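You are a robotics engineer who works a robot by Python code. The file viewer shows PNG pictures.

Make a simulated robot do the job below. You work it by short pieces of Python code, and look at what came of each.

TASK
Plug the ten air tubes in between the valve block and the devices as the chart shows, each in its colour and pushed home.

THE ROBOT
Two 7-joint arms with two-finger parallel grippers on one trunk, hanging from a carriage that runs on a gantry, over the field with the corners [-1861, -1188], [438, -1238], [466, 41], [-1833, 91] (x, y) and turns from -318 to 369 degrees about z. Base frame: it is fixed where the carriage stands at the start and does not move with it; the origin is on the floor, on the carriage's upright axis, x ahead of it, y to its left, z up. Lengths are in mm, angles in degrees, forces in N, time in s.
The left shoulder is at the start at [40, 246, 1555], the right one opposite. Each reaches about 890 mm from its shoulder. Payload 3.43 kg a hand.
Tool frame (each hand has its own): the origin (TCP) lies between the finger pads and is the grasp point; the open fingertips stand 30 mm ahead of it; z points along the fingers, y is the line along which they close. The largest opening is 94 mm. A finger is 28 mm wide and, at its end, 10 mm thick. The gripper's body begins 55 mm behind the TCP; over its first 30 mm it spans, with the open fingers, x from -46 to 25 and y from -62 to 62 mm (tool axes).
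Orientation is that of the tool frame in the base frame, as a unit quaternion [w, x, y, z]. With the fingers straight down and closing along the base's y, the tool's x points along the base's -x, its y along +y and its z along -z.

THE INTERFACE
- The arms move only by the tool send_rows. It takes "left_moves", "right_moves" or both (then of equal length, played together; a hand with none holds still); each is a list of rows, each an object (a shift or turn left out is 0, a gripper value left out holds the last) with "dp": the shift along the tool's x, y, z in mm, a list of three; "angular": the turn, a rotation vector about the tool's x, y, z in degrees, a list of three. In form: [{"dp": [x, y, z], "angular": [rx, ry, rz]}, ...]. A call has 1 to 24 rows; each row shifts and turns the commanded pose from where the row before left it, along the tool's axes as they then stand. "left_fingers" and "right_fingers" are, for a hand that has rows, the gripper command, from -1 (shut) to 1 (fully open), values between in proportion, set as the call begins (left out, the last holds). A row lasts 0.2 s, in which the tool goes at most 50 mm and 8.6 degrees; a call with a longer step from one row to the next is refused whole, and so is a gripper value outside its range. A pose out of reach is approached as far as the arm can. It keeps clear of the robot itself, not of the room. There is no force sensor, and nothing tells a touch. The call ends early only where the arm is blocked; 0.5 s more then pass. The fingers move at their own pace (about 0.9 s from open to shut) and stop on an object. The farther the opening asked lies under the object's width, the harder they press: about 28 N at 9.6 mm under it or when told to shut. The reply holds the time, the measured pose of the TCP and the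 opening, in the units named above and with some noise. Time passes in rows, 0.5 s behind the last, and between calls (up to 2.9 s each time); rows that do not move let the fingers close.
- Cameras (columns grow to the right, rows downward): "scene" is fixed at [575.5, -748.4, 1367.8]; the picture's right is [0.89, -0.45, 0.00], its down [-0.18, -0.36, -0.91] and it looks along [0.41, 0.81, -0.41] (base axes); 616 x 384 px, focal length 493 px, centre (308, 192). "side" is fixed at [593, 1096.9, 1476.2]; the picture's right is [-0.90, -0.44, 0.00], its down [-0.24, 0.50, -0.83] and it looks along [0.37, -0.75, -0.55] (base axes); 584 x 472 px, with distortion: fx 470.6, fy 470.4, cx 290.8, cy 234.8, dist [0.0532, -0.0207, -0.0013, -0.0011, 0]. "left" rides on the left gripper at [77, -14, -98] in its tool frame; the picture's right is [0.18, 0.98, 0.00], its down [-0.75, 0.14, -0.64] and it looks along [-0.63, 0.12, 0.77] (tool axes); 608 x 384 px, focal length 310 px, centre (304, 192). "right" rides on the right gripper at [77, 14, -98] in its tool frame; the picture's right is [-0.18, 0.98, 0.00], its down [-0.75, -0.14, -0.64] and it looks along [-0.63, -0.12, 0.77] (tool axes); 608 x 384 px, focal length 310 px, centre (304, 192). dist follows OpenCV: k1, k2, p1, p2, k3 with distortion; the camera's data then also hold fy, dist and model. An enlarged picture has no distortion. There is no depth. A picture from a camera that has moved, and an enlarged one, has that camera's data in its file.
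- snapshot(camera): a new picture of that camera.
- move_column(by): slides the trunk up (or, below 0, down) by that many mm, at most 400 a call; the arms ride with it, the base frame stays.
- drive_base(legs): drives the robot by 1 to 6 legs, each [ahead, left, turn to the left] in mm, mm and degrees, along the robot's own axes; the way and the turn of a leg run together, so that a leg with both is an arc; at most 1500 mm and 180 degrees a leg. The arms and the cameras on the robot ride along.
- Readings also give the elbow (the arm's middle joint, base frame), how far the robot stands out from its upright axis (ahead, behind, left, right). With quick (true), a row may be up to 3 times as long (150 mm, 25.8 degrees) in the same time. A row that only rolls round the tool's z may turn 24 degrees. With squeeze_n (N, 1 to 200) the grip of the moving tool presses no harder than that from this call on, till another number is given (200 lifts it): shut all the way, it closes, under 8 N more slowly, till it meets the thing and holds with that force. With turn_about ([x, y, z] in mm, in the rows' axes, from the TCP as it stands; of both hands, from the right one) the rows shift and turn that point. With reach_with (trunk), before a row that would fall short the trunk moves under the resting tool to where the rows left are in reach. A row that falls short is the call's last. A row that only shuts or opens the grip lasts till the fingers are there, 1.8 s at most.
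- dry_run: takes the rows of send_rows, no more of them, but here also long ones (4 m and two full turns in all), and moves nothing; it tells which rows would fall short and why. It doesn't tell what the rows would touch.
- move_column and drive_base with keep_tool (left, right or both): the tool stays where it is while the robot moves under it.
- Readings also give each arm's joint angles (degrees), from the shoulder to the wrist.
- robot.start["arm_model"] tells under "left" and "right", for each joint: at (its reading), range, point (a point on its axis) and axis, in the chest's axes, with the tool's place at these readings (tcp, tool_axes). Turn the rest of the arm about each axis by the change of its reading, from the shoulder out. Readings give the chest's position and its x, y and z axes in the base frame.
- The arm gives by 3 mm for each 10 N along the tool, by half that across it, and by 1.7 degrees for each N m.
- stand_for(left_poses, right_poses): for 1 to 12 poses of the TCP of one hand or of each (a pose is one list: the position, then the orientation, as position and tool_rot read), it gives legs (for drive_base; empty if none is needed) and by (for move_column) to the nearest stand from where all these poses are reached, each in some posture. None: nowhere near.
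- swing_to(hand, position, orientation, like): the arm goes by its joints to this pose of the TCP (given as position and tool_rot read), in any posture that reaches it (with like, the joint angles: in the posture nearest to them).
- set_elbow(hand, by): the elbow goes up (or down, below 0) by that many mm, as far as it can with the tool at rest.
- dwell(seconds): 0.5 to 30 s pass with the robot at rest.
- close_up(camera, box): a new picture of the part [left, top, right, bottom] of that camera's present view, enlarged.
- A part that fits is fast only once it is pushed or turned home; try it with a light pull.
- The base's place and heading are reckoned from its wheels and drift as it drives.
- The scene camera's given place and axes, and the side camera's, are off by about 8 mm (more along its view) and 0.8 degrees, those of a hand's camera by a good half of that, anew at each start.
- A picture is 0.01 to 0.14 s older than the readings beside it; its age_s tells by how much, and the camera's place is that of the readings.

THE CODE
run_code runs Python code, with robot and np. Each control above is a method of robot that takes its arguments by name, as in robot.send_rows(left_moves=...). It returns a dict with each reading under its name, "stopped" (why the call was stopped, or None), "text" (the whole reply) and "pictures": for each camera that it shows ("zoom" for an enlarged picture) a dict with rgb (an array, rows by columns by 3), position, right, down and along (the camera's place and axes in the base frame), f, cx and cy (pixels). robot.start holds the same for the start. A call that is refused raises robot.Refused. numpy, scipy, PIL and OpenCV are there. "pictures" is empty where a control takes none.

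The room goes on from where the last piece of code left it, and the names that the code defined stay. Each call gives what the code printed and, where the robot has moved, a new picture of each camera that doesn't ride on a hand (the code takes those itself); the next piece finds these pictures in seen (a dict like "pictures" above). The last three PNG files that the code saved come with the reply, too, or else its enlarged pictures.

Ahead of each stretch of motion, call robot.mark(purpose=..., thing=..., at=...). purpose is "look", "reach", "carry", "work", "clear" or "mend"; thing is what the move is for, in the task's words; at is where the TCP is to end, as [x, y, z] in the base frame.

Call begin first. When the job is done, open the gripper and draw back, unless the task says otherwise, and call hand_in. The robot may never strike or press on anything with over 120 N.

Request:
begin()

```text
The code runs in /workdir/runs/start0.
t: 0.0
left_position: [495.8, 429.3, 1069.5]
left_tool_rot: [-0.001, 0.0, 1.0, -0.001]
left_width: 93.9
left_joint angles: [16.1, 6.0, 22.4, 80.7, -5.4, -97.8, -17.9]
left_elbow: [158.9, 294.9, 1243.2]
right_position: [489.7, -75.0, 1133.8]
right_tool_rot: [0.0, 0.0, 1.0, -0.001]
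right_width: 94.1
right_joint angles: [16.0, -5.4, -21.0, 91.4, 2.6, -108.3, 19.2]
right_elbow: [162.9, -202.5, 1242.8]
trunk travel left (down, up): [-708.0, 73.0]
robot x, y, heading: [1.0, -1.3, 0.1]
stands out: [545.0, 94.0, 491.0, 309.0]
chest position: [0.3, 1.9, 1555.1]
chest axes: [[1.0, 0.0, 0.0], [0.0, 1.0, 0.0], [0.0, 0.0, 1.0]]
at 0 s; pictures: scene, side
```

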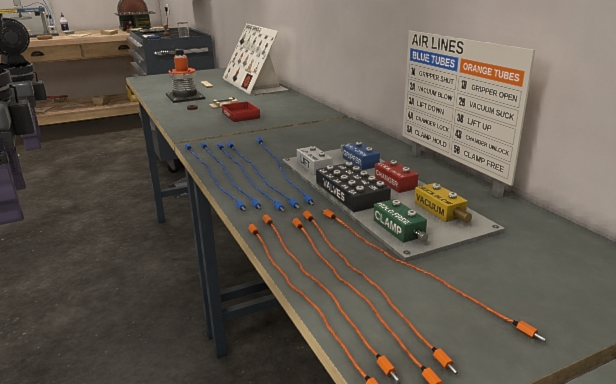

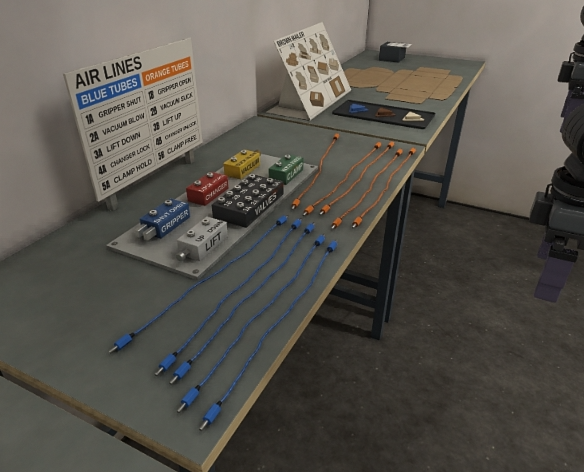

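```python
import numpy as np, cv2
from PIL import Image
print(robot.start.keys())
print(robot.start['text'])
for k,v in robot.start['pictures'].items():
    print(k, {a:b for a,b in v.items() if a!='rgb'})
print(robot.start['arm_model'])
def save(p,name):
    Image.fromarray(p['rgb']).save(name)
r=robot.close_up(camera='scene',box=[395,20,545,195]); save(r['pictures']['zoom'],'a.png'); print(r['text'])
r=robot.close_up(camera='side',box=[55,30,215,210]); save(r['pictures']['zoom'],'b.png')
r=robot.close_up(camera='scene',box=[275,130,515,270]); save(r['pictures']['zoom'],'c.png')
```

```text
dict_keys(['stopped', 'text', 't', 'left_position', 'left_tool_rot', 'left_width', 'left_joint angles', 'left_elbow', 'right_position', 'right_tool_rot', 'right_width', 'right_joint angles', 'right_elbow', 'trunk travel left (down, up)', 'robot x, y, heading', 'stands out', 'chest position', 'chest axes', 'pictures', 'arm_model'])
t: 0.0
left_position: [495.8, 429.3, 1069.5]
left_tool_rot: [-0.001, 0.0, 1.0, -0.001]
left_width: 93.9
left_joint angles: [16.1, 6.0, 22.4, 80.7, -5.4, -97.8, -17.9]
left_elbow: [158.9, 294.9, 1243.2]
right_position: [489.7, -75.0, 1133.8]
right_tool_rot: [0.0, 0.0, 1.0, -0.001]
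right_width: 94.1
right_joint angles: [16.0, -5.4, -21.0, 91.4, 2.6, -108.3, 19.2]
right_elbow: [162.9, -202.5, 1242.8]
trunk travel left (down, up): [-708.0, 73.0]
robot x, y, heading: [1.0, -1.3, 0.1]
stands out: [545.0, 94.0, 491.0, 309.0]
chest position: [0.3, 1.9, 1555.1]
chest axes: [[1.0, 0.0, 0.0], [0.0, 1.0, 0.0], [0.0, 0.0, 1.0]]
scene {'position': array([ 575.5, -748.4, 1367.8]), 'right': array([ 0.8914, -0.4532,  0.    ]), 'down': array([-0.1839, -0.3617, -0.914 ]), 'along': array([ 0.4143,  0.8147, -0.4058]), 'f': 492.7, 'cx': 308.0, 'cy': 192.0, 'age_s': 0.03}
right {'position': array([ 412. ,  -59.9, 1232.2]), 'right': array([ 1.859e-01,  9.826e-01, -5.000e-04]), 'down': array([ 0.7533, -0.1421,  0.6421]), 'along': array([ 0.6309, -0.1197, -0.7666]), 'f': 310.0, 'cx': 304.0, 'cy': 192.0, 'age_s': 0.038}
left {'position': array([ 419.6,  414.4, 1168.2]), 'right': array([-0.1833,  0.983 , -0.0015]), 'down': array([0.7532, 0.1415, 0.6423]), 'along': array([ 0.6316,  0.1167, -0.7664]), 'f': 310.0, 'cx': 304.0, 'cy': 192.0, 'age_s': 0.032}
side {'position': array([ 593. , 1096.9, 1476.2]), 'right': array([-0.8987, -0.4385,  0.    ]), 'down': array([-0.2425,  0.4971, -0.8331]), 'along': array([ 0.3653, -0.7487, -0.5531]), 'f': 470.6, 'cx': 290.8, 'cy': 234.8, 'fy': 470.4, 'dist': array([ 0.0532, -0.0207, -0.0013, -0.0011,  0.    ]), 'model': 'radial', 'age_s': 0.045}
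{'left': {'at': [16.08, 6.01, 22.43, 80.68, -5.36, -97.84, -17.86], 'range': [[-66.0, 170.0], [-23.0, 147.0], [-147.0, 147.0], [2.0, 144.0], [-84.0, 84.0], [-115.0, 115.0], [-172.0, 172.0]], 'point': [[40.0, 173.2, 0.0], [40.0, 246.2, 0.0], [68.0, 256.8, -97.1], [160.8, 293.5, -314.5], [422.4, 405.6, -307.1], [496.1, 429.4, -296.4], [496.1, 429.4, -351.4]], 'axis': [[0.0, -1.0, 0.0], [0.9609, 0.0, 0.277], [-0.2755, -0.1047, 0.9556], [0.3935, -0.9192, 0.0127], [-0.1298, -0.0418, 0.9907], [0.3067, -0.9518, 0.0], [0.0, 0.0, 1.0]], 'slides': [False, False, False, False, False, False, False], 'tcp': [496.1, 429.4, -486.4], 'tool_axes': [[-1.0, 0.0001, 0.0], [0.0001, 1.0, 0.0], [0.0, 0.0, -1.0]]}, 'right': {'at': [16.01, -5.41, -20.99, 91.42, 2.58, -108.3, 19.18], 'range': [[-66.0, 170.0], [-23.0, 147.0], [-147.0, 147.0], [2.0, 144.0], [-84.0, 84.0], [-115.0, 115.0], [-172.0, 172.0]], 'point': [[40.0, -173.2, 0.0], [40.0, -246.2, 0.0], [67.9, -236.6, -97.2], [160.8, -203.1, -315.1], [419.4, -99.6, -256.0], [489.5, -75.2, -231.5], [489.5, -75.2, -286.5]], 'axis': [[0.0, -1.0, 0.0], [-0.9612, 0.0, -0.2758], [0.2745, 0.0943, -0.9569], [0.3686, -0.9295, 0.0141], [0.2965, 0.1032, -0.9494], [0.3286, -0.9445, 0.0], [0.0, 0.0, -1.0]], 'slides': [False, False, False, False, False, False, False], 'tcp': [489.5, -75.2, -421.5], 'tool_axes': [[-1.0, -0.0001, 0.0], [-0.0001, 1.0, 0.0], [0.0, 0.0, -1.0]]}}
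2.19 times; it has an f, cx and cy of its own
at 0 s; pictures: a.png, b.png, c.png
```

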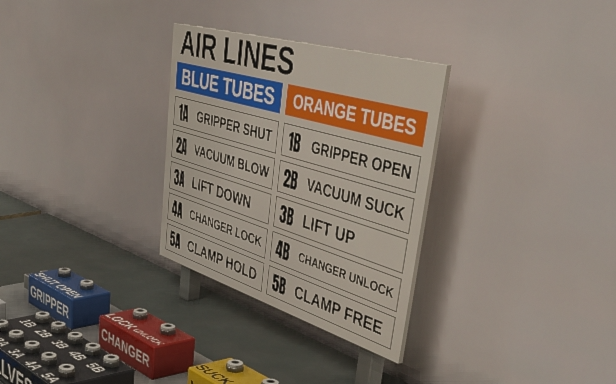

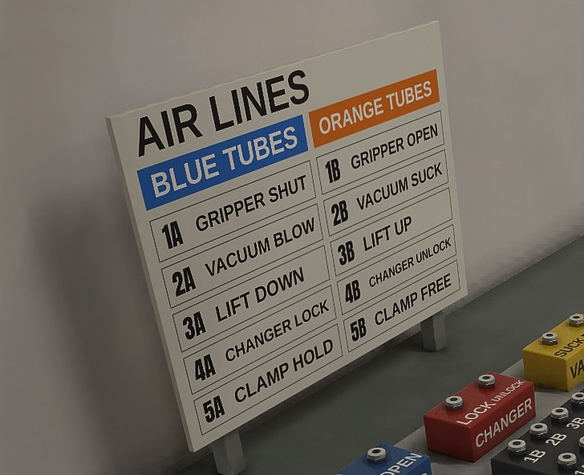

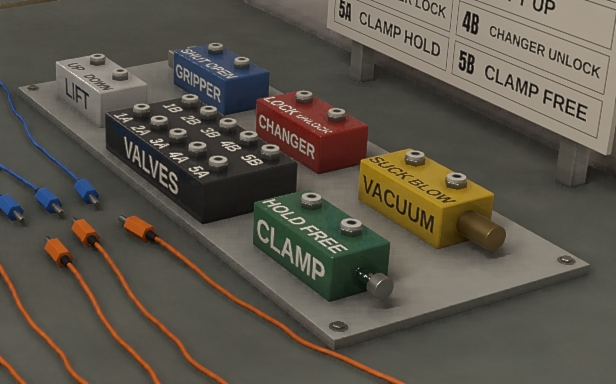

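```python
r=robot.close_up(camera='side',box=[125,135,315,275]); save(r['pictures']['zoom'],'a.png'); print(r['text'])
L0=robot.snapshot(camera='left')['pictures']['left']; save(L0,'b.png')
R0=robot.snapshot(camera='right')['pictures']['right']; save(R0,'c.png')
```

```text
3.09 times; it has an f, cx and cy of its own
at 0 s; pictures: a.png, b.png, c.png
```

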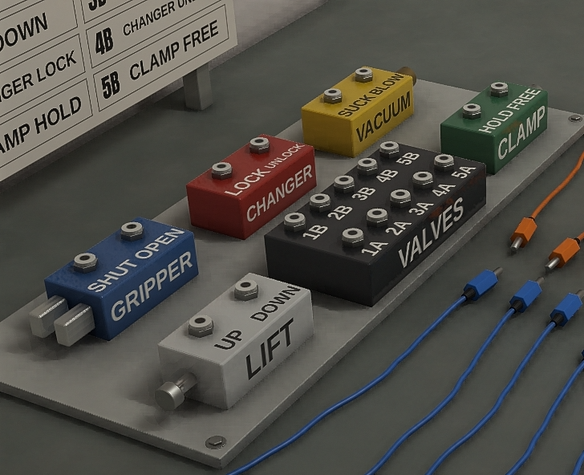

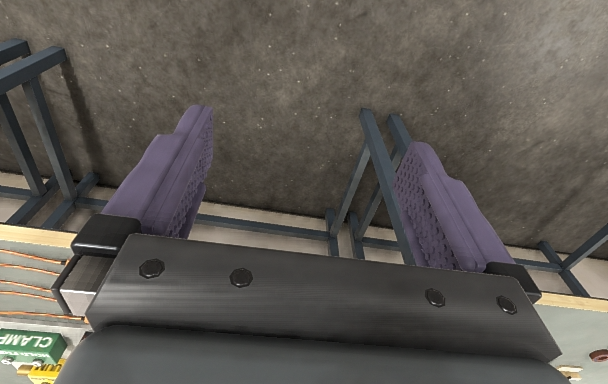

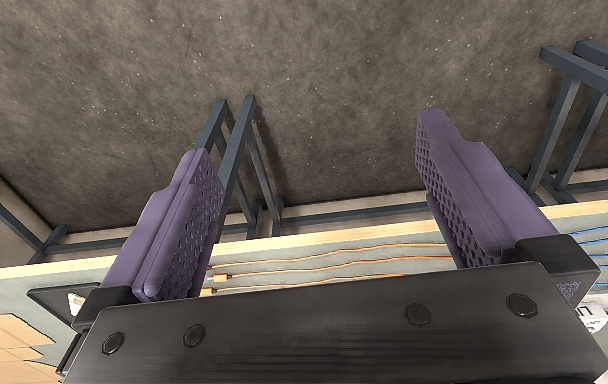

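```python
def zoom(cam,box,name=None):
    p=robot.close_up(camera=cam,box=[int(b) for b in box])['pictures']['zoom']
    if name: save(p,name)
    return p
def info(p): return {a:b for a,b in p.items() if a!='rgb'}
Z1=zoom('scene',[290,135,420,216],'a.png'); print(info(Z1))
Z2=zoom('side',[175,140,305,245],'b.png'); print(info(Z2))
Z3=zoom('scene',[220,180,350,261],'c.png'); print(info(Z3))
```

```text
{'position': array([ 575.5, -748.4, 1367.8]), 'right': array([ 0.8914, -0.4532,  0.    ]), 'down': array([-0.1839, -0.3617, -0.914 ]), 'along': array([ 0.4143,  0.8147, -0.4058]), 'f': 2334.8, 'cx': 85.3, 'cy': 270.2, 'age_s': 0.03}
{'position': array([ 593. , 1096.9, 1476.2]), 'right': array([-0.8987, -0.4385,  0.    ]), 'down': array([-0.2425,  0.4971, -0.8331]), 'along': array([ 0.3653, -0.7487, -0.5531]), 'f': 2120.8, 'cx': 519.7, 'cy': 427.6, 'age_s': 0.045}
{'position': array([ 575.5, -748.4, 1367.8]), 'right': array([ 0.8914, -0.4532,  0.    ]), 'down': array([-0.1839, -0.3617, -0.914 ]), 'along': array([ 0.4143,  0.8147, -0.4058]), 'f': 2334.8, 'cx': 417.0, 'cy': 57.0, 'age_s': 0.03}
at 0 s; pictures: a.png, b.png, c.png
```

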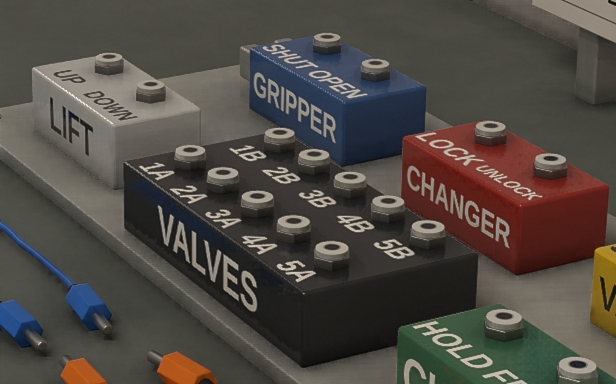

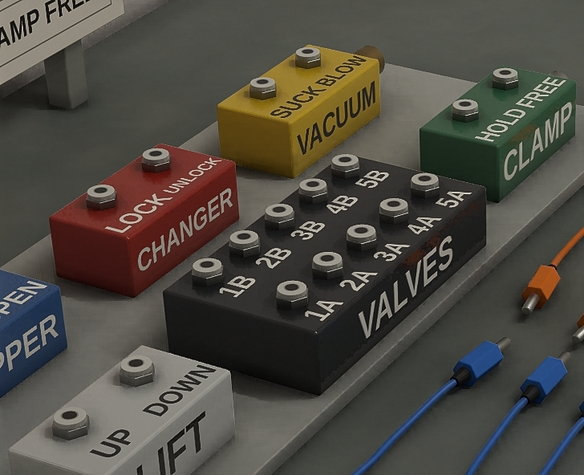

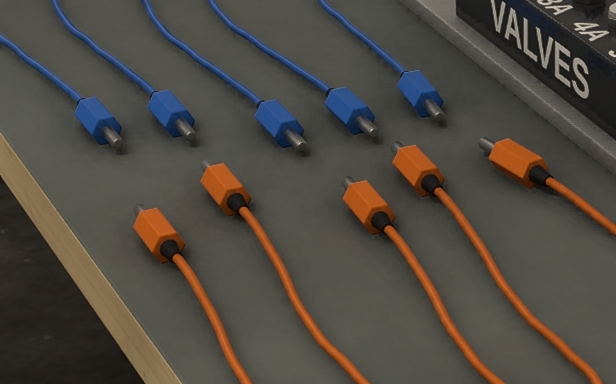

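```python
def ray(p,u,v):
    x=(u-p['cx'])/p['f']; y=(v-p['cy'])/p.get('fy',p['f'])
    if 'dist' in p:
        K=np.array([[p['f'],0,p['cx']],[0,p['fy'],p['cy']],[0,0,1]])
        x,y=cv2.undistortPoints(np.array([[[u,v]]],float),K,np.array(p['dist'])).ravel()
    d=np.array(p['along'])+x*np.array(p['right'])+y*np.array(p['down'])
    return np.array(p['position'],float),d/np.linalg.norm(d)
def tri(*obs):
    A=np.zeros((3,3));b=np.zeros(3);rs=[ray(*o) for o in obs]
    for o,d in rs:
        M=np.eye(3)-np.outer(d,d);A+=M;b+=M@o
    X=np.linalg.solve(A,b)
    return X,[float(np.linalg.norm(np.cross(X-o,d))) for o,d in rs]
def onz(p,u,v,z):
    o,d=ray(p,u,v); return o+d*(z-o[2])/d[2]
def proj(p,X):
    d=np.array(X,float)-p['position']; z=d@p['along']
    return np.array([p['cx']+p['f']*(d@p['right'])/z,p['cy']+p['f']*(d@p['down'])/z])
np.set_printoptions(precision=1,suppress=True,linewidth=150)
s={'1A':(190,152),'2A':(222,174),'3A':(257,197),'4A':(293,222),'5A':(332,248),'1B':(279,134),'2B':(314,156),'3B':(350,179),'4B':(388,202),'5B':(428,227),'UP':(109,58),'DOWN':(150,86),'LOCK':(490,127),'UNLOCK':(550,159),'HOLD':(504,317),'FREE':(577,365)}
d={'1A':(291,289),'2A':(327,259),'3A':(361,232),'4A':(394,206),'5A':(425,180),'1B':(206,266),'2B':(244,238),'3B':(279,211),'4B':(313,186),'5B':(345,161),'UP':(69,417),'DOWN':(136,364),'LOCK':(100,191),'UNLOCK':(156,154),'HOLD':(465,105),'FREE':(505,74)}
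for k in s: print(k,*tri((Z1,*s[k]),(Z2,*d[k])))
Z4=zoom('side',[255,195,385,300],'a.png')
Z5=zoom('side',[90,315,240,436],'b.png')
Z6=zoom('scene',[170,125,300,206],'c.png')
```

```text
1A [1144.1  260.1  915. ] [9.436939353207096, 9.436939353207135]
2A [1142.8  223.9  915.5] [9.334027235206321, 9.334027235206307]
3A [1142.1  187.9  915.4] [9.785058913601677, 9.785058913601825]
4A [1141.   151.7  915.3] [9.994715092778607, 9.994715092778243]
5A [1140.4  115.1  915.5] [10.064177508221086, 10.064177508221084]
1B [1198.7  259.1  915.7] [9.768905805969673, 9.76890580596986]
2B [1197.6  222.2  915.6] [10.044855995103449, 10.044855995102969]
3B [1196.8  186.   915.6] [9.963089413990225, 9.963089413990454]
4B [1195.8  150.1  915.7] [10.42361470842439, 10.42361470842442]
5B [1195.   113.9  915.9] [10.378330562520523, 10.378330562520542]
UP [1176.3  415.4  915.3] [9.629525012573815, 9.62952501257373]
DOWN [1174.5  360.7  915.5] [9.375840573943869, 9.37584057394376]
LOCK [1302.7  211.   917. ] [10.608209419177907, 10.608209419177681]
UNLOCK [1301.   156.3  917.3] [10.974248058257997, 10.974248058257581]
HOLD [1166.4   12.8  915.8] [10.212893078881471, 10.212893078881264]
FREE [1165.2  -41.   915.6] [10.409162127034763, 10.409162127034843]
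at 0 s; pictures: a.png, b.png, c.png
```

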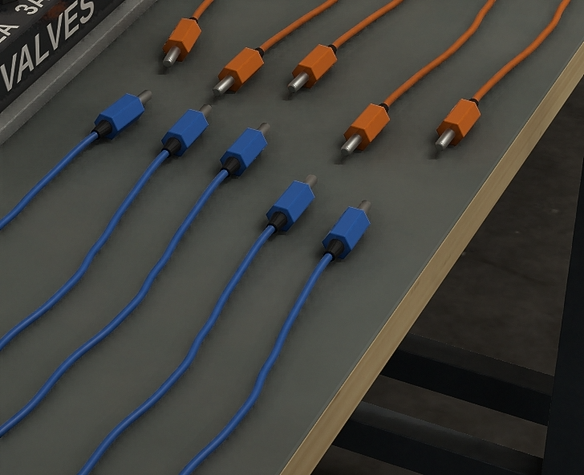

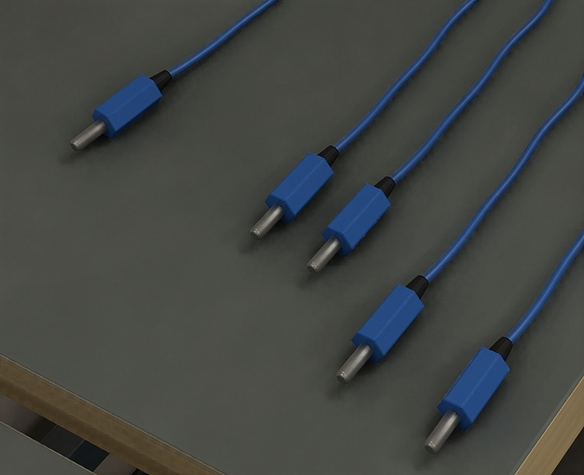

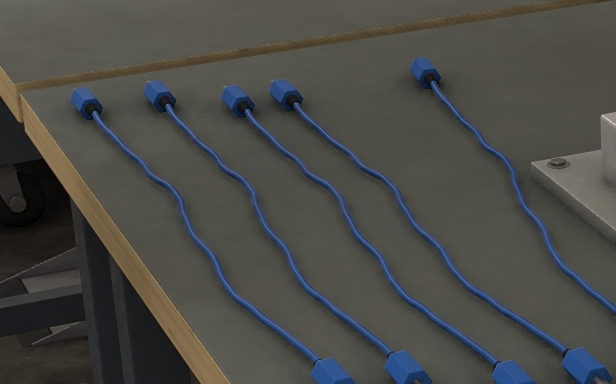

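```python
Z7=zoom('scene',[350,300,560,384],'a.png')
Z8=zoom('side',[320,115,430,204],'b.png')
Z9=zoom('side',[424,100,584,320],'c.png')
```

```text
at 0 s; pictures: a.png, b.png, c.png
```

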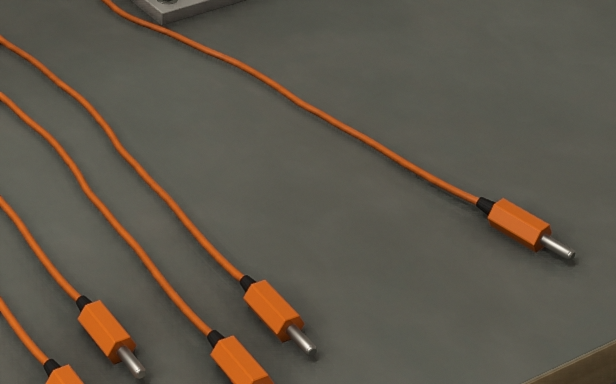

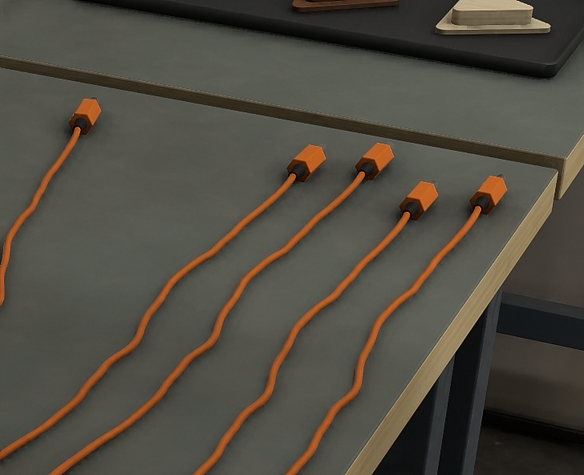

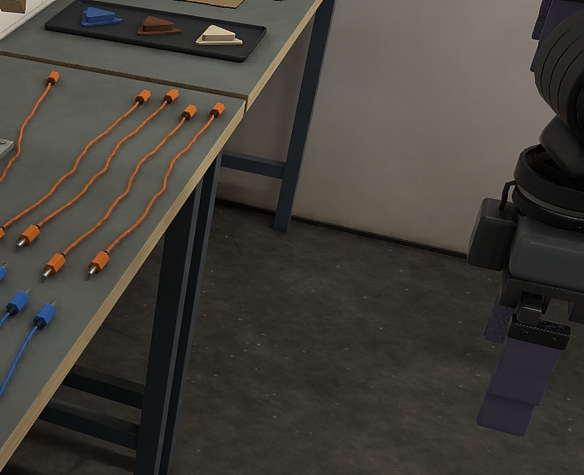

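```python
Z10=zoom('scene',[0,60,120,240],'a.png')
Z11=zoom('scene',[365,170,495,251],'b.png')
Z12=zoom('side',[120,185,240,282],'c.png')
```

```text
at 0 s; pictures: a.png, b.png, c.png
```

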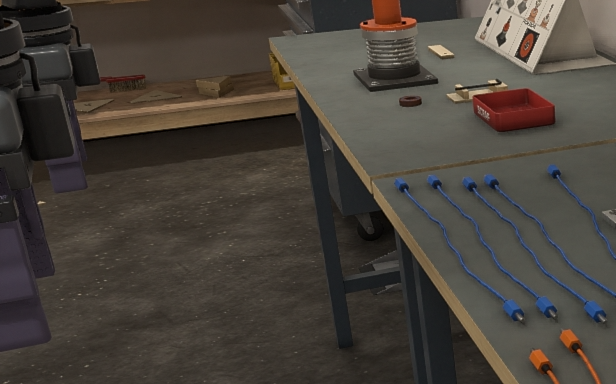

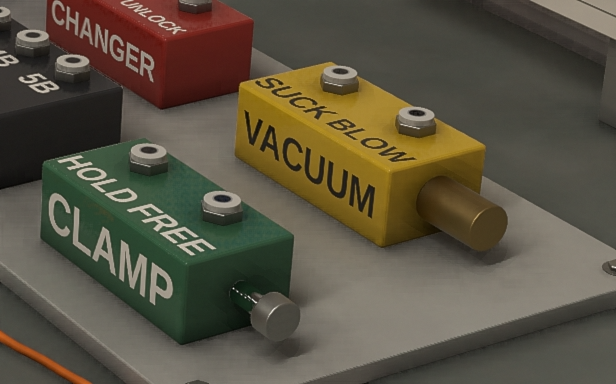

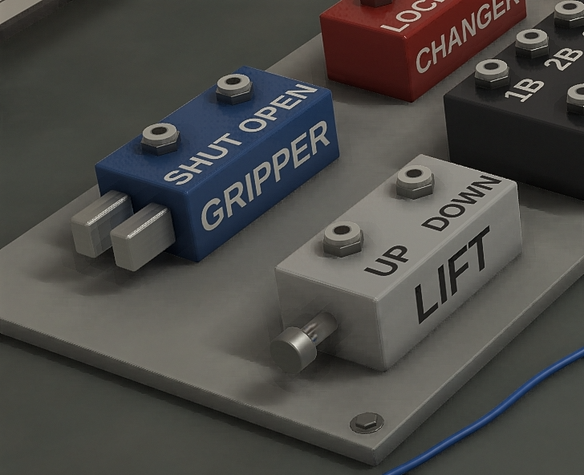

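```python
G1=zoom('side',[514,170,584,310],'a.png')
G2=zoom('scene',[0,60,80,230],'b.png')
print(info(G1),info(G2))
s.update({'SHUT':(327,38),'OPEN':(375,64)})
print('SHUT',*tri((Z1,327,38),(Z12,160,132)))
print('OPEN',*tri((Z1,375,64),(Z12,233,82)))
print('SUCK',*tri((Z11,340,73),(Z2,262,83)))
print('BLOW',*tri((Z11,416,115),(Z2,308,52)))
# plug body centres
bi=[((99,119),(347,228)),((172,111),(292,202)),((279,122),(245,149)),((350,110),(186,130)),((420,93),(120,115))]
for a,b in bi: print('blue in',*tri((Z3,*a),(Z4,*b)))
oi=[((158,232),(459,120)),((224,185),(365,125)),((368,206),(314,65)),((417,167),(241,67)),((517,162),(183,36))]
for a,b in oi: print('or in',*tri((Z3,*a),(Z4,*b)))
bo=[((87,102),(476,386)),((160,95),(389,321)),((238,100),(357,218)),((286,94),(299,187)),((425,72),(127,106))]
for a,b in bo: print('blue out',*tri((Z6,*a),(Z5,*b)))
oo=[((107,329),(421,198)),((240,365),(375,160)),((273,308),(307,161)),((519,224),(86,114))]
for a,b in oo: print('or out',*tri((Z7,*a),(Z8,*b)))
```

```text
{'position': array([ 593. , 1096.9, 1476.2]), 'right': array([-0.9, -0.4,  0. ]), 'down': array([-0.2,  0.5, -0.8]), 'along': array([ 0.4, -0.7, -0.6]), 'f': 1612.7, 'cx': -408.4, 'cy': 219.1, 'age_s': 0.045} {'position': array([ 575.5, -748.4, 1367.8]), 'right': array([ 0.9, -0.5,  0. ]), 'down': array([-0.2, -0.4, -0.9]), 'along': array([ 0.4,  0.8, -0.4]), 'f': 1113.0, 'cx': 695.7, 'cy': 298.2, 'age_s': 0.03}
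SHUT [1306.7  381.6  916.7] [10.646797034017492, 10.646797034017379]
OPEN [1305.5  327.6  917. ] [10.578421133980859, 10.578421133980815]
SUCK [1298.8   39.7  916.7] [11.11064618490216, 11.110646184902114]
BLOW [1297.1  -15.1  916.9] [11.03179642380147, 11.031796423801207]
blue in [903.  259.8 863.7] [8.4199958687761, 8.4199958687757]
blue in [937.8 250.  864.1] [8.959877628185357, 8.959877628185343]
blue in [980.5 213.5 864. ] [8.891799276738903, 8.891799276738722]
blue in [1017.6  209.5  864. ] [9.068544015734792, 9.068544015734481]
blue in [1057.5  210.7  864. ] [9.396722394989503, 9.396722394989514]
or in [886.4 135.8 863.5] [8.355159488204672, 8.355159488204764]
or in [930.5 163.7 864.1] [8.265124338671113, 8.265124338671239]
or in [981.4 113.9 863.5] [8.673661461004398, 8.673661461004656]
or in [1017.7  135.8  864.9] [9.109914962978525, 9.109914962978314]
or in [1062.6  118.1  865.2] [8.91509322571188, 8.91509322571162]
blue out [902.6 747.6 861.8] [9.348258403303232, 9.34825840330329]
blue out [950.1 737.7 862.2] [9.149679412123042, 9.149679412123152]
blue out [993.  701.  862.6] [9.270155058115703, 9.270155058115764]
blue out [1025.7  698.   862.6] [9.270058445504626, 9.270058445504644]
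blue out [1124.8  694.2  863.6] [9.716720121389296, 9.716720121389814]
or out [ 906.1 -324.7  862.8] [8.957771756359614, 8.957771756359687]
or out [ 947.7 -371.4  862.4] [9.021981693292643, 9.021981693292842]
or out [ 985.2 -350.6  863.2] [9.275456121922586, 9.275456121922304]
or out [1137.7 -363.5  864.7] [10.409098430187106, 10.40909843018719]
at 0 s; pictures: a.png, b.png
```

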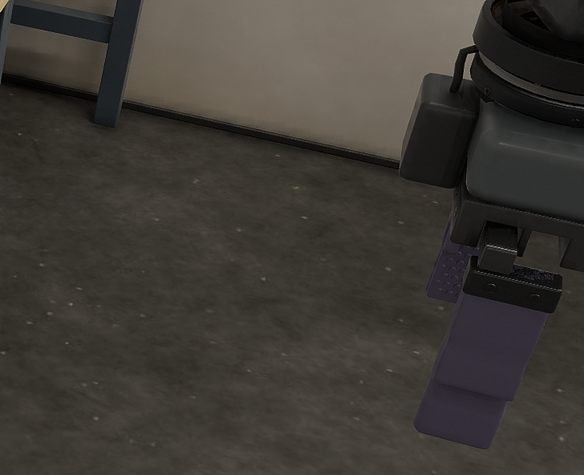

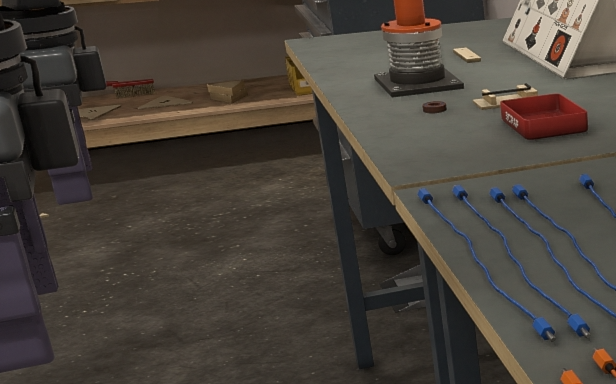

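```python
def ony(p,u,v,y):
    o,d=ray(p,u,v); return o+d*(y-o[1])/d[1]
T=np.array([495.8,429.3,1069.5])
for nm,u,v,y in [('tipL',415,432,486),('tipR',490,449,486),('stepL',434,381,492),('stepR',515,400,492),('baseL',461,293,495),('baseR',549,312,495),('blkTL',467,268,495),('blkTR',562,286,495),
   ('box BL',399,177,429+15),('box BR',452,188,429+15),('box TL',420,98,429+15),('box TR',474,105,429+15),('body BL',467,190,429+35),('ring L',472,40,429),('rail BL',448,240,429+45)]:
    X=ony(G1,u,v,y)-T; print(nm,np.array([-X[0],X[1],-X[2]]))
zt=864
for nm,u,v in [('tip',431,449),('front',453,416),('back',497,357),('boot',508,340)]:
    print(nm,onz(Z5,u,v,872))
for nm,u,v in [('tip',572,256),('front',543,238),('back',494,210),('boot',478,202)]:
    print(nm,onz(Z7,u,v,855))
# chart
print('chart BL',*tri((robot.start['pictures']['scene'],402,137),(robot.start['pictures']['side'],98,202)))
print('chart BR',*tri((robot.start['pictures']['scene'],513,185),(robot.start['pictures']['side'],203,143)))
print('chart TL',*tri((robot.start['pictures']['scene'],409,31),(robot.start['pictures']['side'],65,75)))
print('chart TR',*tri((robot.start['pictures']['scene'],535,50),(robot.start['pictures']['side'],191,38)))
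print('valve top corner',*tri((Z1,123,160),(Z2,320,339)))
print('valve bot corner',*tri((Z1,126,228),(Z2,318,394)))
print('table corner',*tri((Z6,22,93),(robot.start['pictures']['side'],202,466)))
PZ=zoom('side',[190,390,240,440],'a.png')
PZ2=zoom('scene',[500,305,560,350],'b.png')
PZ3=zoom('scene',[385,190,435,225],'c.png')
print(PZ['f'],PZ2['f'],PZ3['f'])
```

```text
tipL [-12.6  56.7  39.9]
tipR [15.4 56.7 38.4]
stepL [-13.4  62.7   8.4]
stepR [15.9 62.7  7.6]
baseL [-15.7  65.7 -36.9]
baseR [ 14.7  65.7 -37.7]
blkTL [-16.7  65.7 -48.4]
blkTR [ 15.4  65.7 -50.1]
box BL [-45.1  14.7 -53.1]
box BR [-25.2  14.7 -53.3]
box TL [-46.8  14.7 -90. ]
box TR [-27.5  14.7 -91.6]
body BL [-22.1  34.7 -64.7]
ring L [ -34.2   -0.3 -111.8]
rail BL [-23.7  44.7 -46.5]
tip [887.1 785.5 872. ]
front [887.7 770.6 872. ]
back [887.2 741.9 872. ]
boot [887.6 733.6 872. ]
tip [1168.6 -381.1  855. ]
front [1166.8 -364.4  855. ]
back [1161.9 -336.4  855. ]
boot [1159.4 -327.6  855. ]
chart BL [1467.1  392.1  908.3] [10.513202399522502, 10.513202399522681]
chart BR [1457.6  -34.3  910.7] [15.539552531949429, 15.539552531948983]
chart TL [1463.   390.3 1212.2] [10.85431829613534, 10.854318296135308]
chart TR [1453.3  -35.5 1213.5] [11.813652759371095, 11.813652759371045]
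valve top corner [1114.5  283.6  906. ] [11.529929792199754, 11.529929792199622]
valve bot corner [1117.4  282.6  868.1] [9.488828545709048, 9.48882854570918]
table corner [873.8 817.4 851.9] [9.694829701085776, 9.694829701085823]
4523.9 4204.6 5406.0
at 0 s; pictures: a.png, b.png, c.png
```

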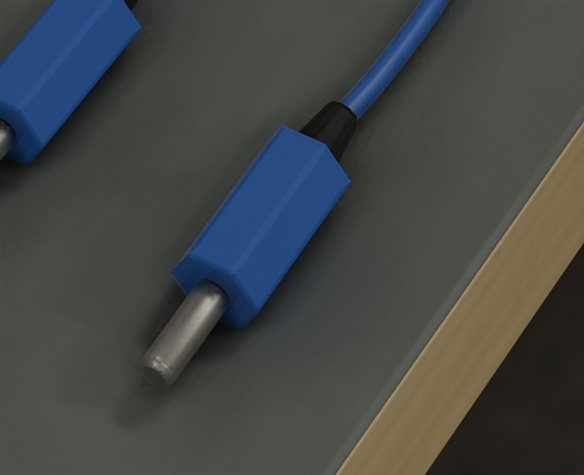

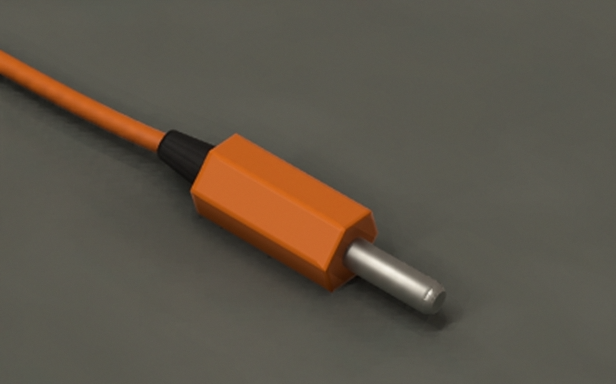

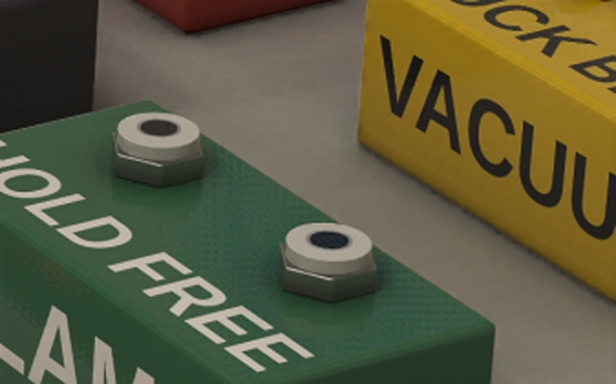

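```python
import time, os
print(os.cpu_count())
from scipy.spatial.transform import Rotation as Ro
from scipy.optimize import least_squares
AM=robot.start['arm_model']
def rodr(a,t):
    K=np.array([[0,-a[2],a[1]],[a[2],0,-a[0]],[-a[1],a[0],0]])
    return np.eye(3)+np.sin(t)*K+(1-np.cos(t))*K@K
ARM={h:dict(at=np.array(m['at']),rng=np.array(m['range']),pt=np.array(m['point']),ax=np.array(m['axis'])/np.linalg.norm(m['axis'],axis=1)[:,None],tcp=np.array(m['tcp']),R=np.array(m['tool_axes']).T) for h,m in AM.items()}
def fk(h,q,full=False):
    m=ARM[h];R=np.eye(3);t=np.zeros(3);P=[];A=[]
    for i in range(7):
        P.append(R@m['pt'][i]+t);A.append(R@m['ax'][i])
        Ri=rodr(m['ax'][i],np.radians(q[i]-m['at'][i]))
        t=R@(m['pt'][i]-Ri@m['pt'][i])+t;R=R@Ri
    p=R@m['tcp']+t
    if full: return p,R@m['R'],np.array(P),np.array(A)
    return p,R@m['R']
def ik(h,p,R,q0,iters=80,marg=3):
    m=ARM[h];q=np.array(q0,float);lo=m['rng'][:,0]+marg;hi=m['rng'][:,1]-marg;mid=(lo+hi)/2;half=(hi-lo)/2
    for it in range(iters):
        pp,RR,P,A=fk(h,q,True)
        e=np.r_[p-pp,200*Ro.from_matrix(R@RR.T).as_rotvec()]
        J=np.vstack([np.cross(A,pp-P).T,200*A.T])
        W=np.ones(7)
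        for rep in range(2):
            Jw=J*W
            Ji=Jw.T@np.linalg.inv(Jw@Jw.T+100*np.eye(6))
            g=-((q-mid)/half)**3*0.08*(it<iters-15)
            dq=np.degrees(W*(Ji@e+(np.eye(7)-Ji@Jw)@g))
            bad=((q>=hi-1e-6)&(dq>0))|((q<=lo+1e-6)&(dq<0))
            if not bad.any(): break
            W[bad]=0
        n=np.abs(dq).max()
        if n>15: dq*=15/n
        q=np.clip(q+dq,lo,hi)
        if n<0.02: break
    pp,RR,P,A=fk(h,q,True)
    return q,np.linalg.norm(np.r_[p-pp,200*Ro.from_matrix(R@RR.T).as_rotvec()]),P
def Rz(a): return Ro.from_euler('z',a,degrees=True).as_matrix()
def Rpick(az,al=60):
    s=np.array([np.cos(np.radians(az)),np.sin(np.radians(az)),0]);u=np.array([0,0,1.]);a=np.radians(al)
    z=s*np.sin(a)-u*np.cos(a);x=s*np.cos(a)+u*np.sin(a)
    return np.c_[x,np.cross(z,x),z]
def Rins(az,be=30):
    s=np.array([np.cos(np.radians(az)),np.sin(np.radians(az)),0]);u=np.array([0,0,1.]);b=np.radians(be)
    z=s*np.sin(b)-u*np.cos(b);x=-s*np.cos(b)-u*np.sin(b)
    return np.c_[x,np.cross(z,x),z]
PORT={'1A':(1144,260),'2A':(1143,224),'3A':(1142,188),'4A':(1141,152),'5A':(1140,115),'1B':(1199,259),'2B':(1198,222),'3B':(1197,186),'4B':(1196,150),'5B':(1195,114),'UP':(1176,415),'DOWN':(1174,361),'LOCK':(1303,211),'UNLOCK':(1301,156),'HOLD':(1166,13),'FREE':(1165,-41),'SHUT':(1307,382),'OPEN':(1305,328),'SUCK':(1299,40),'BLOW':(1297,-15)}
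def reach(h,stand,G,R,q0=None):
    x,y,hd,zc=stand;Rc=Rz(hd);c=np.array([x,y,zc])
    p=np.array(G)-R@np.array([-10,0,22])
    best=None
    for q00 in ([q0] if q0 is not None else [])+[ARM[h]['at']]+[np.r_[ARM[h]['at'][:4],0,-30,j] for j in (-100,100)]:
        q,e,P=ik(h,Rc.T@(p-c),Rc.T@R,q00)
        if best is None or e<best[1]-0.5: best=(q,e,(Rc@P.T).T+c)
        if e<1: break
    return best
t0=time.time()
for stand in [(450,30,0,1250),(450,30,-30,1300),(450,30,-45,1300)]:
    print(stand)
    for nm,G,R in [('bo1',(903,748,862),Rpick(90)),('bo5',(1125,694,862),Rpick(90)),('bi1',(903,260,862),Rpick(-90)),('bi5',(1057,210,862),Rpick(-90))]+[(k,(*PORT[k],935),Rins(0)) for k in ['SHUT','LOCK','BLOW','1A','5A','HOLD']]:
        q,e,P=reach('left',stand,G,R); print('  ',nm,round(e,1),q.round(),P[3].round())
print(time.time()-t0)
```

```text
2
(450, 30, 0, 1250)
   bo1 0.0 [ 17.  61. -24.  78. -35. -85. -46.] [ 570.  565. 1089.]
   bo5 26.5 [ 65.  23. -59.   8.   0. -64. -80.] [ 789.  383. 1128.]
   bi1 0.0 [  55.   64.  -80.   92.  -42.   40. -150.] [ 636.  569. 1155.]
   bi5 0.0 [  76.   38. -109.   57.  -22.   57. -134.] [ 766.  460. 1172.]
   SHUT 19.5 [ 76.   8.   8.   5.   0. -51. -11.] [ 822.  329. 1201.]
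   LOCK 11.5 [ 76.  -5.  -5.   5.  -0. -51.   7.] [ 825.  244. 1200.]
   BLOW 62.3 [ 67. -18. -23.  20.   0. -59.  28.] [ 796.  162. 1154.]
   1A 0.0 [ 32.   0.  -2.  86.  -2. -87.   4.] [694. 276. 978.]
   5A 0.0 [ 36.  -2. -22.  80.   1. -87.  21.] [711. 250. 993.]
   HOLD 0.0 [ 47. -10. -31.  61.  -4. -81.  36.] [ 751.  204. 1044.]
(450, 30, -30, 1300)
   bo1 0.0 [-53.  44.  38.  85.  -2. -75. -67.] [ 583.  523. 1141.]
   bo5 0.0 [ 16.  62. -19.  38. -24. -69. -49.] [ 819.  440. 1145.]
   bi1 0.1 [ -59.   61.   28.  100.  -44.   38. -164.] [ 659.  543. 1197.]
   bi5 0.0 [  19.   79.  -57.   79.  -17.   49. -140.] [ 811.  484. 1221.]
   SHUT 0.0 [ 35.  24.  44.  61.  -4. -74. -17.] [ 852.  266. 1067.]
   LOCK 0.0 [ 33.  16.  23.  70.   2. -76.  -1.] [ 833.  218. 1045.]
   BLOW 0.0 [ 45.  10.  -6.  55.   9. -73.  21.] [ 859.  145. 1085.]
   1A 0.0 [ 10.   3.  35. 108.   7. -88. -13.] [699. 213. 973.]
   5A 0.0 [  9.  13.   5. 106.  14. -89.  12.] [719. 252. 980.]
   HOLD 0.0 [ 21.  15. -11.  93.  16. -88.  22.] [ 777.  220. 1005.]
(450, 30, -45, 1300)
   bo1 0.0 [-55.  22.  54.  82.  17. -66. -95.] [ 590.  450. 1108.]
   bo5 0.0 [-30.  57.  30.  46. -17. -68. -58.] [ 816.  427. 1139.]
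   bi1 30.7 [ -63.   34.   50.  101.  -66.   30. -169.] [ 637.  485. 1160.]
   bi5 0.0 [ -59.   65.   29.   82.  -34.   49. -155.] [ 805.  466. 1210.]
   SHUT 0.0 [ 25.  28.  68.  71.  -1. -79. -28.] [ 877.  215. 1048.]
   LOCK 0.0 [ 22.  19.  46.  82.   6. -81. -11.] [ 841.  172. 1017.]
   BLOW 0.0 [ 29.  19.  11.  74.  16. -80.  12.] [ 862.  131. 1036.]
   1A 0.0 [  9.   0.  59. 115.  14. -90. -29.] [719. 147. 968.]
   5A 0.0 [ -3.  10.  27. 116.  17. -90.   3.] [713. 219. 968.]
   HOLD 0.0 [  6.  19.   9. 106.  17. -91.  20.] [780. 213. 987.]
1.580498456954956
at 0 s; pictures: none, as the robot has not moved
```

```python
OI=[(886,136),(930,164),(981,114),(1018,136),(1063,118)]
OO=[(862,-352),(906,-325),(948,-371),(985,-351),(1138,-363)]
def evalstand(h,stand,tasks,verbose=False):
    out=[]
    for nm,G,R in tasks:
        q,e,P=reach(h,stand,G,R)
        m=np.minimum(q-ARM[h]['rng'][:,0],ARM[h]['rng'][:,1]-q)
        out.append((nm,e,m.min(),P[3][2]))
        if verbose: print('  ',nm,round(e,1),q.round(),P[3].round())
    return out
tasksR=[('oi1',(*OI[0],862),Rpick(90)),('oi5',(*OI[4],862),Rpick(90)),('oo1',(*OO[0],862),Rpick(-90)),('oo4',(*OO[3],862),Rpick(-90)),('oo5',(*OO[4],862),Rpick(-85))]+[(k,(*PORT[k],935),Rins(0)) for k in ['OPEN','UNLOCK','SUCK','1B','5B','UP','FREE']]
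for hd in (25,35,45,55):
  for zc in (1250,1330,1400):
    o=evalstand('right',(455,30,hd,zc),tasksR)
    print(hd,zc,[(a,round(b)) for a,b,c,d in o if b>1],'marg',[(a,round(c)) for a,b,c,d in o if c<15],'elbow',round(min(d for a,b,c,d in o)))
evalstand('right',(455,30,45,1300),tasksR,True);
```

```text
25 1250 [('oo1', 40), ('OPEN', 80), ('UP', 64)] marg [('oo1', 3), ('oo4', 3), ('oo5', 7), ('OPEN', 13), ('UP', 3)] elbow 926
25 1330 [('oo1', 23), ('OPEN', 98), ('UNLOCK', 9), ('UP', 84)] marg [('oi5', 3), ('oo1', 3), ('oo4', 3), ('OPEN', 5), ('UNLOCK', 3), ('UP', 3)] elbow 1006
25 1400 [('oo1', 4), ('OPEN', 121), ('UNLOCK', 32), ('1B', 12), ('UP', 97)] marg [('oi5', 8), ('oo1', 3), ('oo4', 7), ('OPEN', 3), ('UNLOCK', 3), ('1B', 3), ('UP', 3)] elbow 1087
35 1250 [('oo1', 37), ('oo4', 35), ('OPEN', 42), ('UP', 20)] marg [('oo1', 3), ('oo4', 3), ('oo5', 6), ('OPEN', 3), ('UP', 3)] elbow 939
35 1330 [('oo1', 18), ('oo4', 9), ('OPEN', 60), ('UP', 34)] marg [('oi5', 3), ('oo1', 3), ('oo4', 3), ('oo5', 15), ('OPEN', 3), ('UP', 7)] elbow 1007
35 1400 [('OPEN', 81), ('UP', 55)] marg [('oi5', 9), ('oo1', 4), ('oo4', 8), ('OPEN', 3), ('UP', 7)] elbow 1075
45 1250 [('oo1', 59), ('oo4', 24), ('OPEN', 4)] marg [('oo1', 3), ('oo4', 3), ('oo5', 7), ('OPEN', 12)] elbow 930
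45 1330 [('oo1', 4), ('OPEN', 22)] marg [('oi5', 4), ('oo1', 3), ('oo4', 3), ('OPEN', 5)] elbow 998
45 1400 [('OPEN', 45), ('UP', 22)] marg [('oi5', 12), ('oo1', 8), ('oo4', 10), ('OPEN', 3), ('UP', 3)] elbow 1066
55 1250 [('oo1', 5)] marg [('oi1', 13), ('oo1', 3), ('oo4', 3), ('oo5', 10)] elbow 924
55 1330 [] marg [('oo1', 6), ('oo4', 7)] elbow 993
55 1400 [('OPEN', 10)] marg [('oi5', 8), ('oo1', 8), ('oo4', 14), ('OPEN', 3)] elbow 1061
   oi1 0.0 [  -9.   74.  -45.  120.    5.   -1. -135.] [ 887. -339. 1185.]
   oi5 0.0 [   7.   73.  -41.   94.  -11.   20. -129.] [ 909. -313. 1184.]
   oo1 10.6 [ -62.   35.   20.  124.   -0. -112.  -39.] [ 640. -420. 1148.]
   oo4 8.5 [ -44.   40.   22.  108.   -0. -112.  -52.] [ 708. -385. 1099.]
   oo5 0.0 [ -19.   49.   16.   81.  -13. -103.  -54.] [ 810. -330. 1085.]
   OPEN 13.8 [ 71.   7. -22.   8.   0. -56.  50.] [ 910.   97. 1217.]
   UNLOCK 0.0 [ 37.  19.  -0.  65.  10. -78.  26.] [ 888.  -42. 1061.]
   SUCK 0.0 [ 25.  20.  16.  79.  10. -81.  14.] [ 858.  -90. 1027.]
   1B 0.0 [ 36.  16. -18.  73.  14. -87.  42.] [ 869.  -24. 1050.]
   5B 0.0 [ 16.  21.   0.  95.  13. -90.  30.] [ 826. -117. 1004.]
   UP 0.0 [ 61.  -0. -30.  30.   4. -73.  60.] [ 863.  115. 1158.]
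   FREE 0.0 [  1.  12.  25. 112.  18. -90.   4.] [ 739. -153.  972.]
at 0 s; pictures: none, as the robot has not moved
```

```python
BI=[(903,260),(938,250),(980,213),(1018,210),(1057,211)]
BO=[(903,748),(950,738),(993,701),(1026,698),(1125,694)]
tasksL=tasksR+[('bo1',(*BO[0],862),Rpick(90)),('bo5',(*BO[4],862),Rpick(90)),('bi1',(*BI[0],862),Rpick(-90)),('bi5',(*BI[4],862),Rpick(-90))]+[(k,(*PORT[k],935),Rins(0)) for k in ['SHUT','BLOW','1A','5A']]
for hd in (-25,-35,-45,-55):
  for zc in (1250,1330,1400):
    o=evalstand('left',(455,30,hd,zc),tasksL)
    print(hd,zc,[(a,round(b)) for a,b,c,d in o if b>1],'marg',[(a,round(c)) for a,b,c,d in o if c<15],'elbow',round(min(d for a,b,c,d in o)))
evalstand('left',(455,30,-35,1350),tasksL,True);
```

```text
-25 1250 [('oi1', 148), ('oi5', 7), ('oo5', 26)] marg [('oi1', 3), ('oi5', 3), ('bo1', 14), ('bi1', 11)] elbow 932
-25 1330 [('oi1', 115), ('oo5', 58)] marg [('oi1', 3), ('oi5', 3)] elbow 1002
-25 1400 [('oi1', 79), ('oo4', 3), ('oo5', 91), ('bo5', 35)] marg [('oi1', 3), ('oi5', 10), ('oo4', 3), ('bo5', 14), ('bi5', 4)] elbow 1069
-35 1250 [('oi1', 154), ('oi5', 27)] marg [('oi1', 3), ('oi5', 3), ('oo5', 5), ('bo1', 6), ('bi1', 3)] elbow 924
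-35 1330 [('oi1', 122), ('oo5', 20)] marg [('oi1', 3), ('oi5', 3), ('oo5', 3), ('bo1', 12), ('bi1', 3)] elbow 997
-35 1400 [('oi1', 81), ('oo5', 54), ('bo5', 23)] marg [('oi1', 3), ('oi5', 3), ('oo4', 3), ('oo5', 4), ('bo5', 3)] elbow 1063
-45 1250 [('oi1', 140), ('oi5', 21), ('bi1', 20)] marg [('oi1', 3), ('oi5', 3), ('oo5', 5), ('bo1', 9), ('bi1', 3), ('bi5', 6)] elbow 920
-45 1330 [('oi1', 114), ('bi1', 13)] marg [('oi1', 3), ('oi5', 3), ('oo4', 3), ('oo5', 12), ('bo1', 12), ('bi1', 3), ('bi5', 7)] elbow 995
-45 1400 [('oi1', 45), ('oo5', 21), ('bo5', 18)] marg [('oi1', 3), ('oi5', 3), ('oo4', 3), ('oo5', 5), ('bo1', 12), ('bi1', 9)] elbow 1063
-55 1250 [('oi1', 125), ('bi1', 29), ('bi5', 4)] marg [('oi1', 3), ('oi5', 5), ('oo5', 9), ('FREE', 15), ('bo1', 11), ('bi1', 3), ('bi5', 3), ('1A', 14)] elbow 918
-55 1330 [('oi1', 30)] marg [('oi1', 3), ('oi5', 13), ('oo4', 3), ('oo5', 14), ('bo1', 14), ('bi1', 5), ('bi5', 3)] elbow 991
-55 1400 [('oi1', 16), ('bo5', 24)] marg [('oi1', 3), ('oi5', 3), ('oo4', 3), ('bo1', 15), ('bo5', 5), ('bi1', 8)] elbow 1061
   oi1 106.3 [ -10.   36.  -28.  108.   -2. -112.  -29.] [ 718.  375. 1067.]
   oi5 0.0 [  63.  -11.   98.   31.   81.   55. -156.] [ 856.   11. 1191.]
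   oo1 0.0 [  44.   22.  -84.   78.   -6.  -11. -128.] [ 874.  160. 1119.]
   oo4 0.0 [  52.   20.  -84.   58.  -10.    7. -124.] [ 894.  131. 1151.]
   oo5 29.4 [  60.   -1. -103.    5.   -0.   36. -103.] [ 846.   14. 1174.]
   OPEN 0.0 [ 27.  21.  48.  66.  -4. -70. -14.] [ 842.  232. 1086.]
   UNLOCK 0.0 [ 27.  16.  23.  70.   4. -71.   4.] [ 828.  196. 1075.]
   SUCK 0.0 [ 33.  14.   6.  64.   9. -70.  14.] [ 845.  164. 1091.]
   1B 0.0 [ 12.   6.  44.  96.  -3. -79.  -8.] [ 737.  199. 1028.]
   5B 0.0 [ 10.  11.  16.  95.   9. -80.  10.] [ 744.  219. 1030.]
   UP 0.0 [ 21.   8.  72.  91.  -9. -82. -31.] [ 779.  199. 1045.]
   FREE 0.0 [ 19.  16. -14.  88.  19. -83.  27.] [ 790.  198. 1051.]
   bo1 0.0 [-54.  40.  34.  77.   3. -69. -66.] [ 612.  504. 1182.]
   bo5 0.0 [ 10.  58. -15.  28. -14. -62. -55.] [ 842.  405. 1172.]
   bi1 0.1 [ -63.   61.   19.   94.  -30.   43. -164.] [ 701.  527. 1254.]
   bi5 0.0 [   6.   78.  -55.   74.   -2.   51. -135.] [ 838.  460. 1257.]
   SHUT 0.0 [ 29.  25.  54.  61.  -6. -69. -18.] [ 854.  253. 1099.]
   BLOW 0.0 [ 37.  13.  -1.  58.  11. -69.  19.] [ 857.  141. 1106.]
   1A 0.0 [  7.  -1.  47. 107.  -2. -81. -11.] [ 689.  184. 1016.]
   5A 0.0 [  2.  11.  13. 106.  13. -82.  11.] [ 701.  243. 1019.]
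at 0 s; pictures: none, as the robot has not moved
```

```python
np.set_printoptions(precision=3,suppress=True,linewidth=150)
for i in range(4):
    r=robot.snapshot(camera='right'); p=r['pictures']['right']
    print([k for k in r.keys()], p['position'],p['along'],p['right'],p['age_s'])
print(r['text'])
F1=zoom('right',[90,130,250,320],'a.png'); F2=zoom('right',[390,95,570,290],'b.png')
print(info(F1))
try:
    r=robot.dry_run(right_moves=[{'dp':[0,0,-50],'angular':[0,0,0]}]); print(r)
except Exception as e: print(e)
print([m for m in dir(robot) if not m.startswith('_')])
```

```text
['stopped', 'text', 'taken', 'pictures'] [ 412.   -59.9 1232.2] [ 0.631 -0.12  -0.767] [ 0.186  0.983 -0.001] 0.038
['stopped', 'text', 'taken', 'pictures'] [ 412.   -59.9 1232.2] [ 0.631 -0.12  -0.767] [ 0.186  0.983 -0.001] 0.038
['stopped', 'text', 'taken', 'pictures'] [ 412.   -59.9 1232.2] [ 0.631 -0.12  -0.767] [ 0.186  0.983 -0.001] 0.038
['stopped', 'text', 'taken', 'pictures'] [ 412.   -59.9 1232.2] [ 0.631 -0.12  -0.767] [ 0.186  0.983 -0.001] 0.038
taken
{'position': array([ 412. ,  -59.9, 1232.2]), 'right': array([ 0.186,  0.983, -0.001]), 'down': array([ 0.753, -0.142,  0.642]), 'along': array([ 0.631, -0.12 , -0.767]), 'f': 626.5, 'cx': 574.8, 'cy': 125.3, 'age_s': 0.038}
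{'stopped': None, 'text': 'right hand would fall short: row 1 (row 1: joint 6 at its end (1 is at the shoulder); short by 8.0 mm and 0.0 degrees; another posture of the arm reaches the last pose; with reach_with the robot looks for a place from which the rows are in reach)', 'right hand would fall short': 'row 1 (row 1: joint 6 at its end (1 is at the shoulder); short by 8.0 mm and 0.0 degrees; another posture of the arm reaches the last pose; with reach_with the robot looks for a place from which the rows are in reach)', 'pictures': {}}
['Refused', 'start']
at 0 s; pictures: scene, side, a.png, b.png
```

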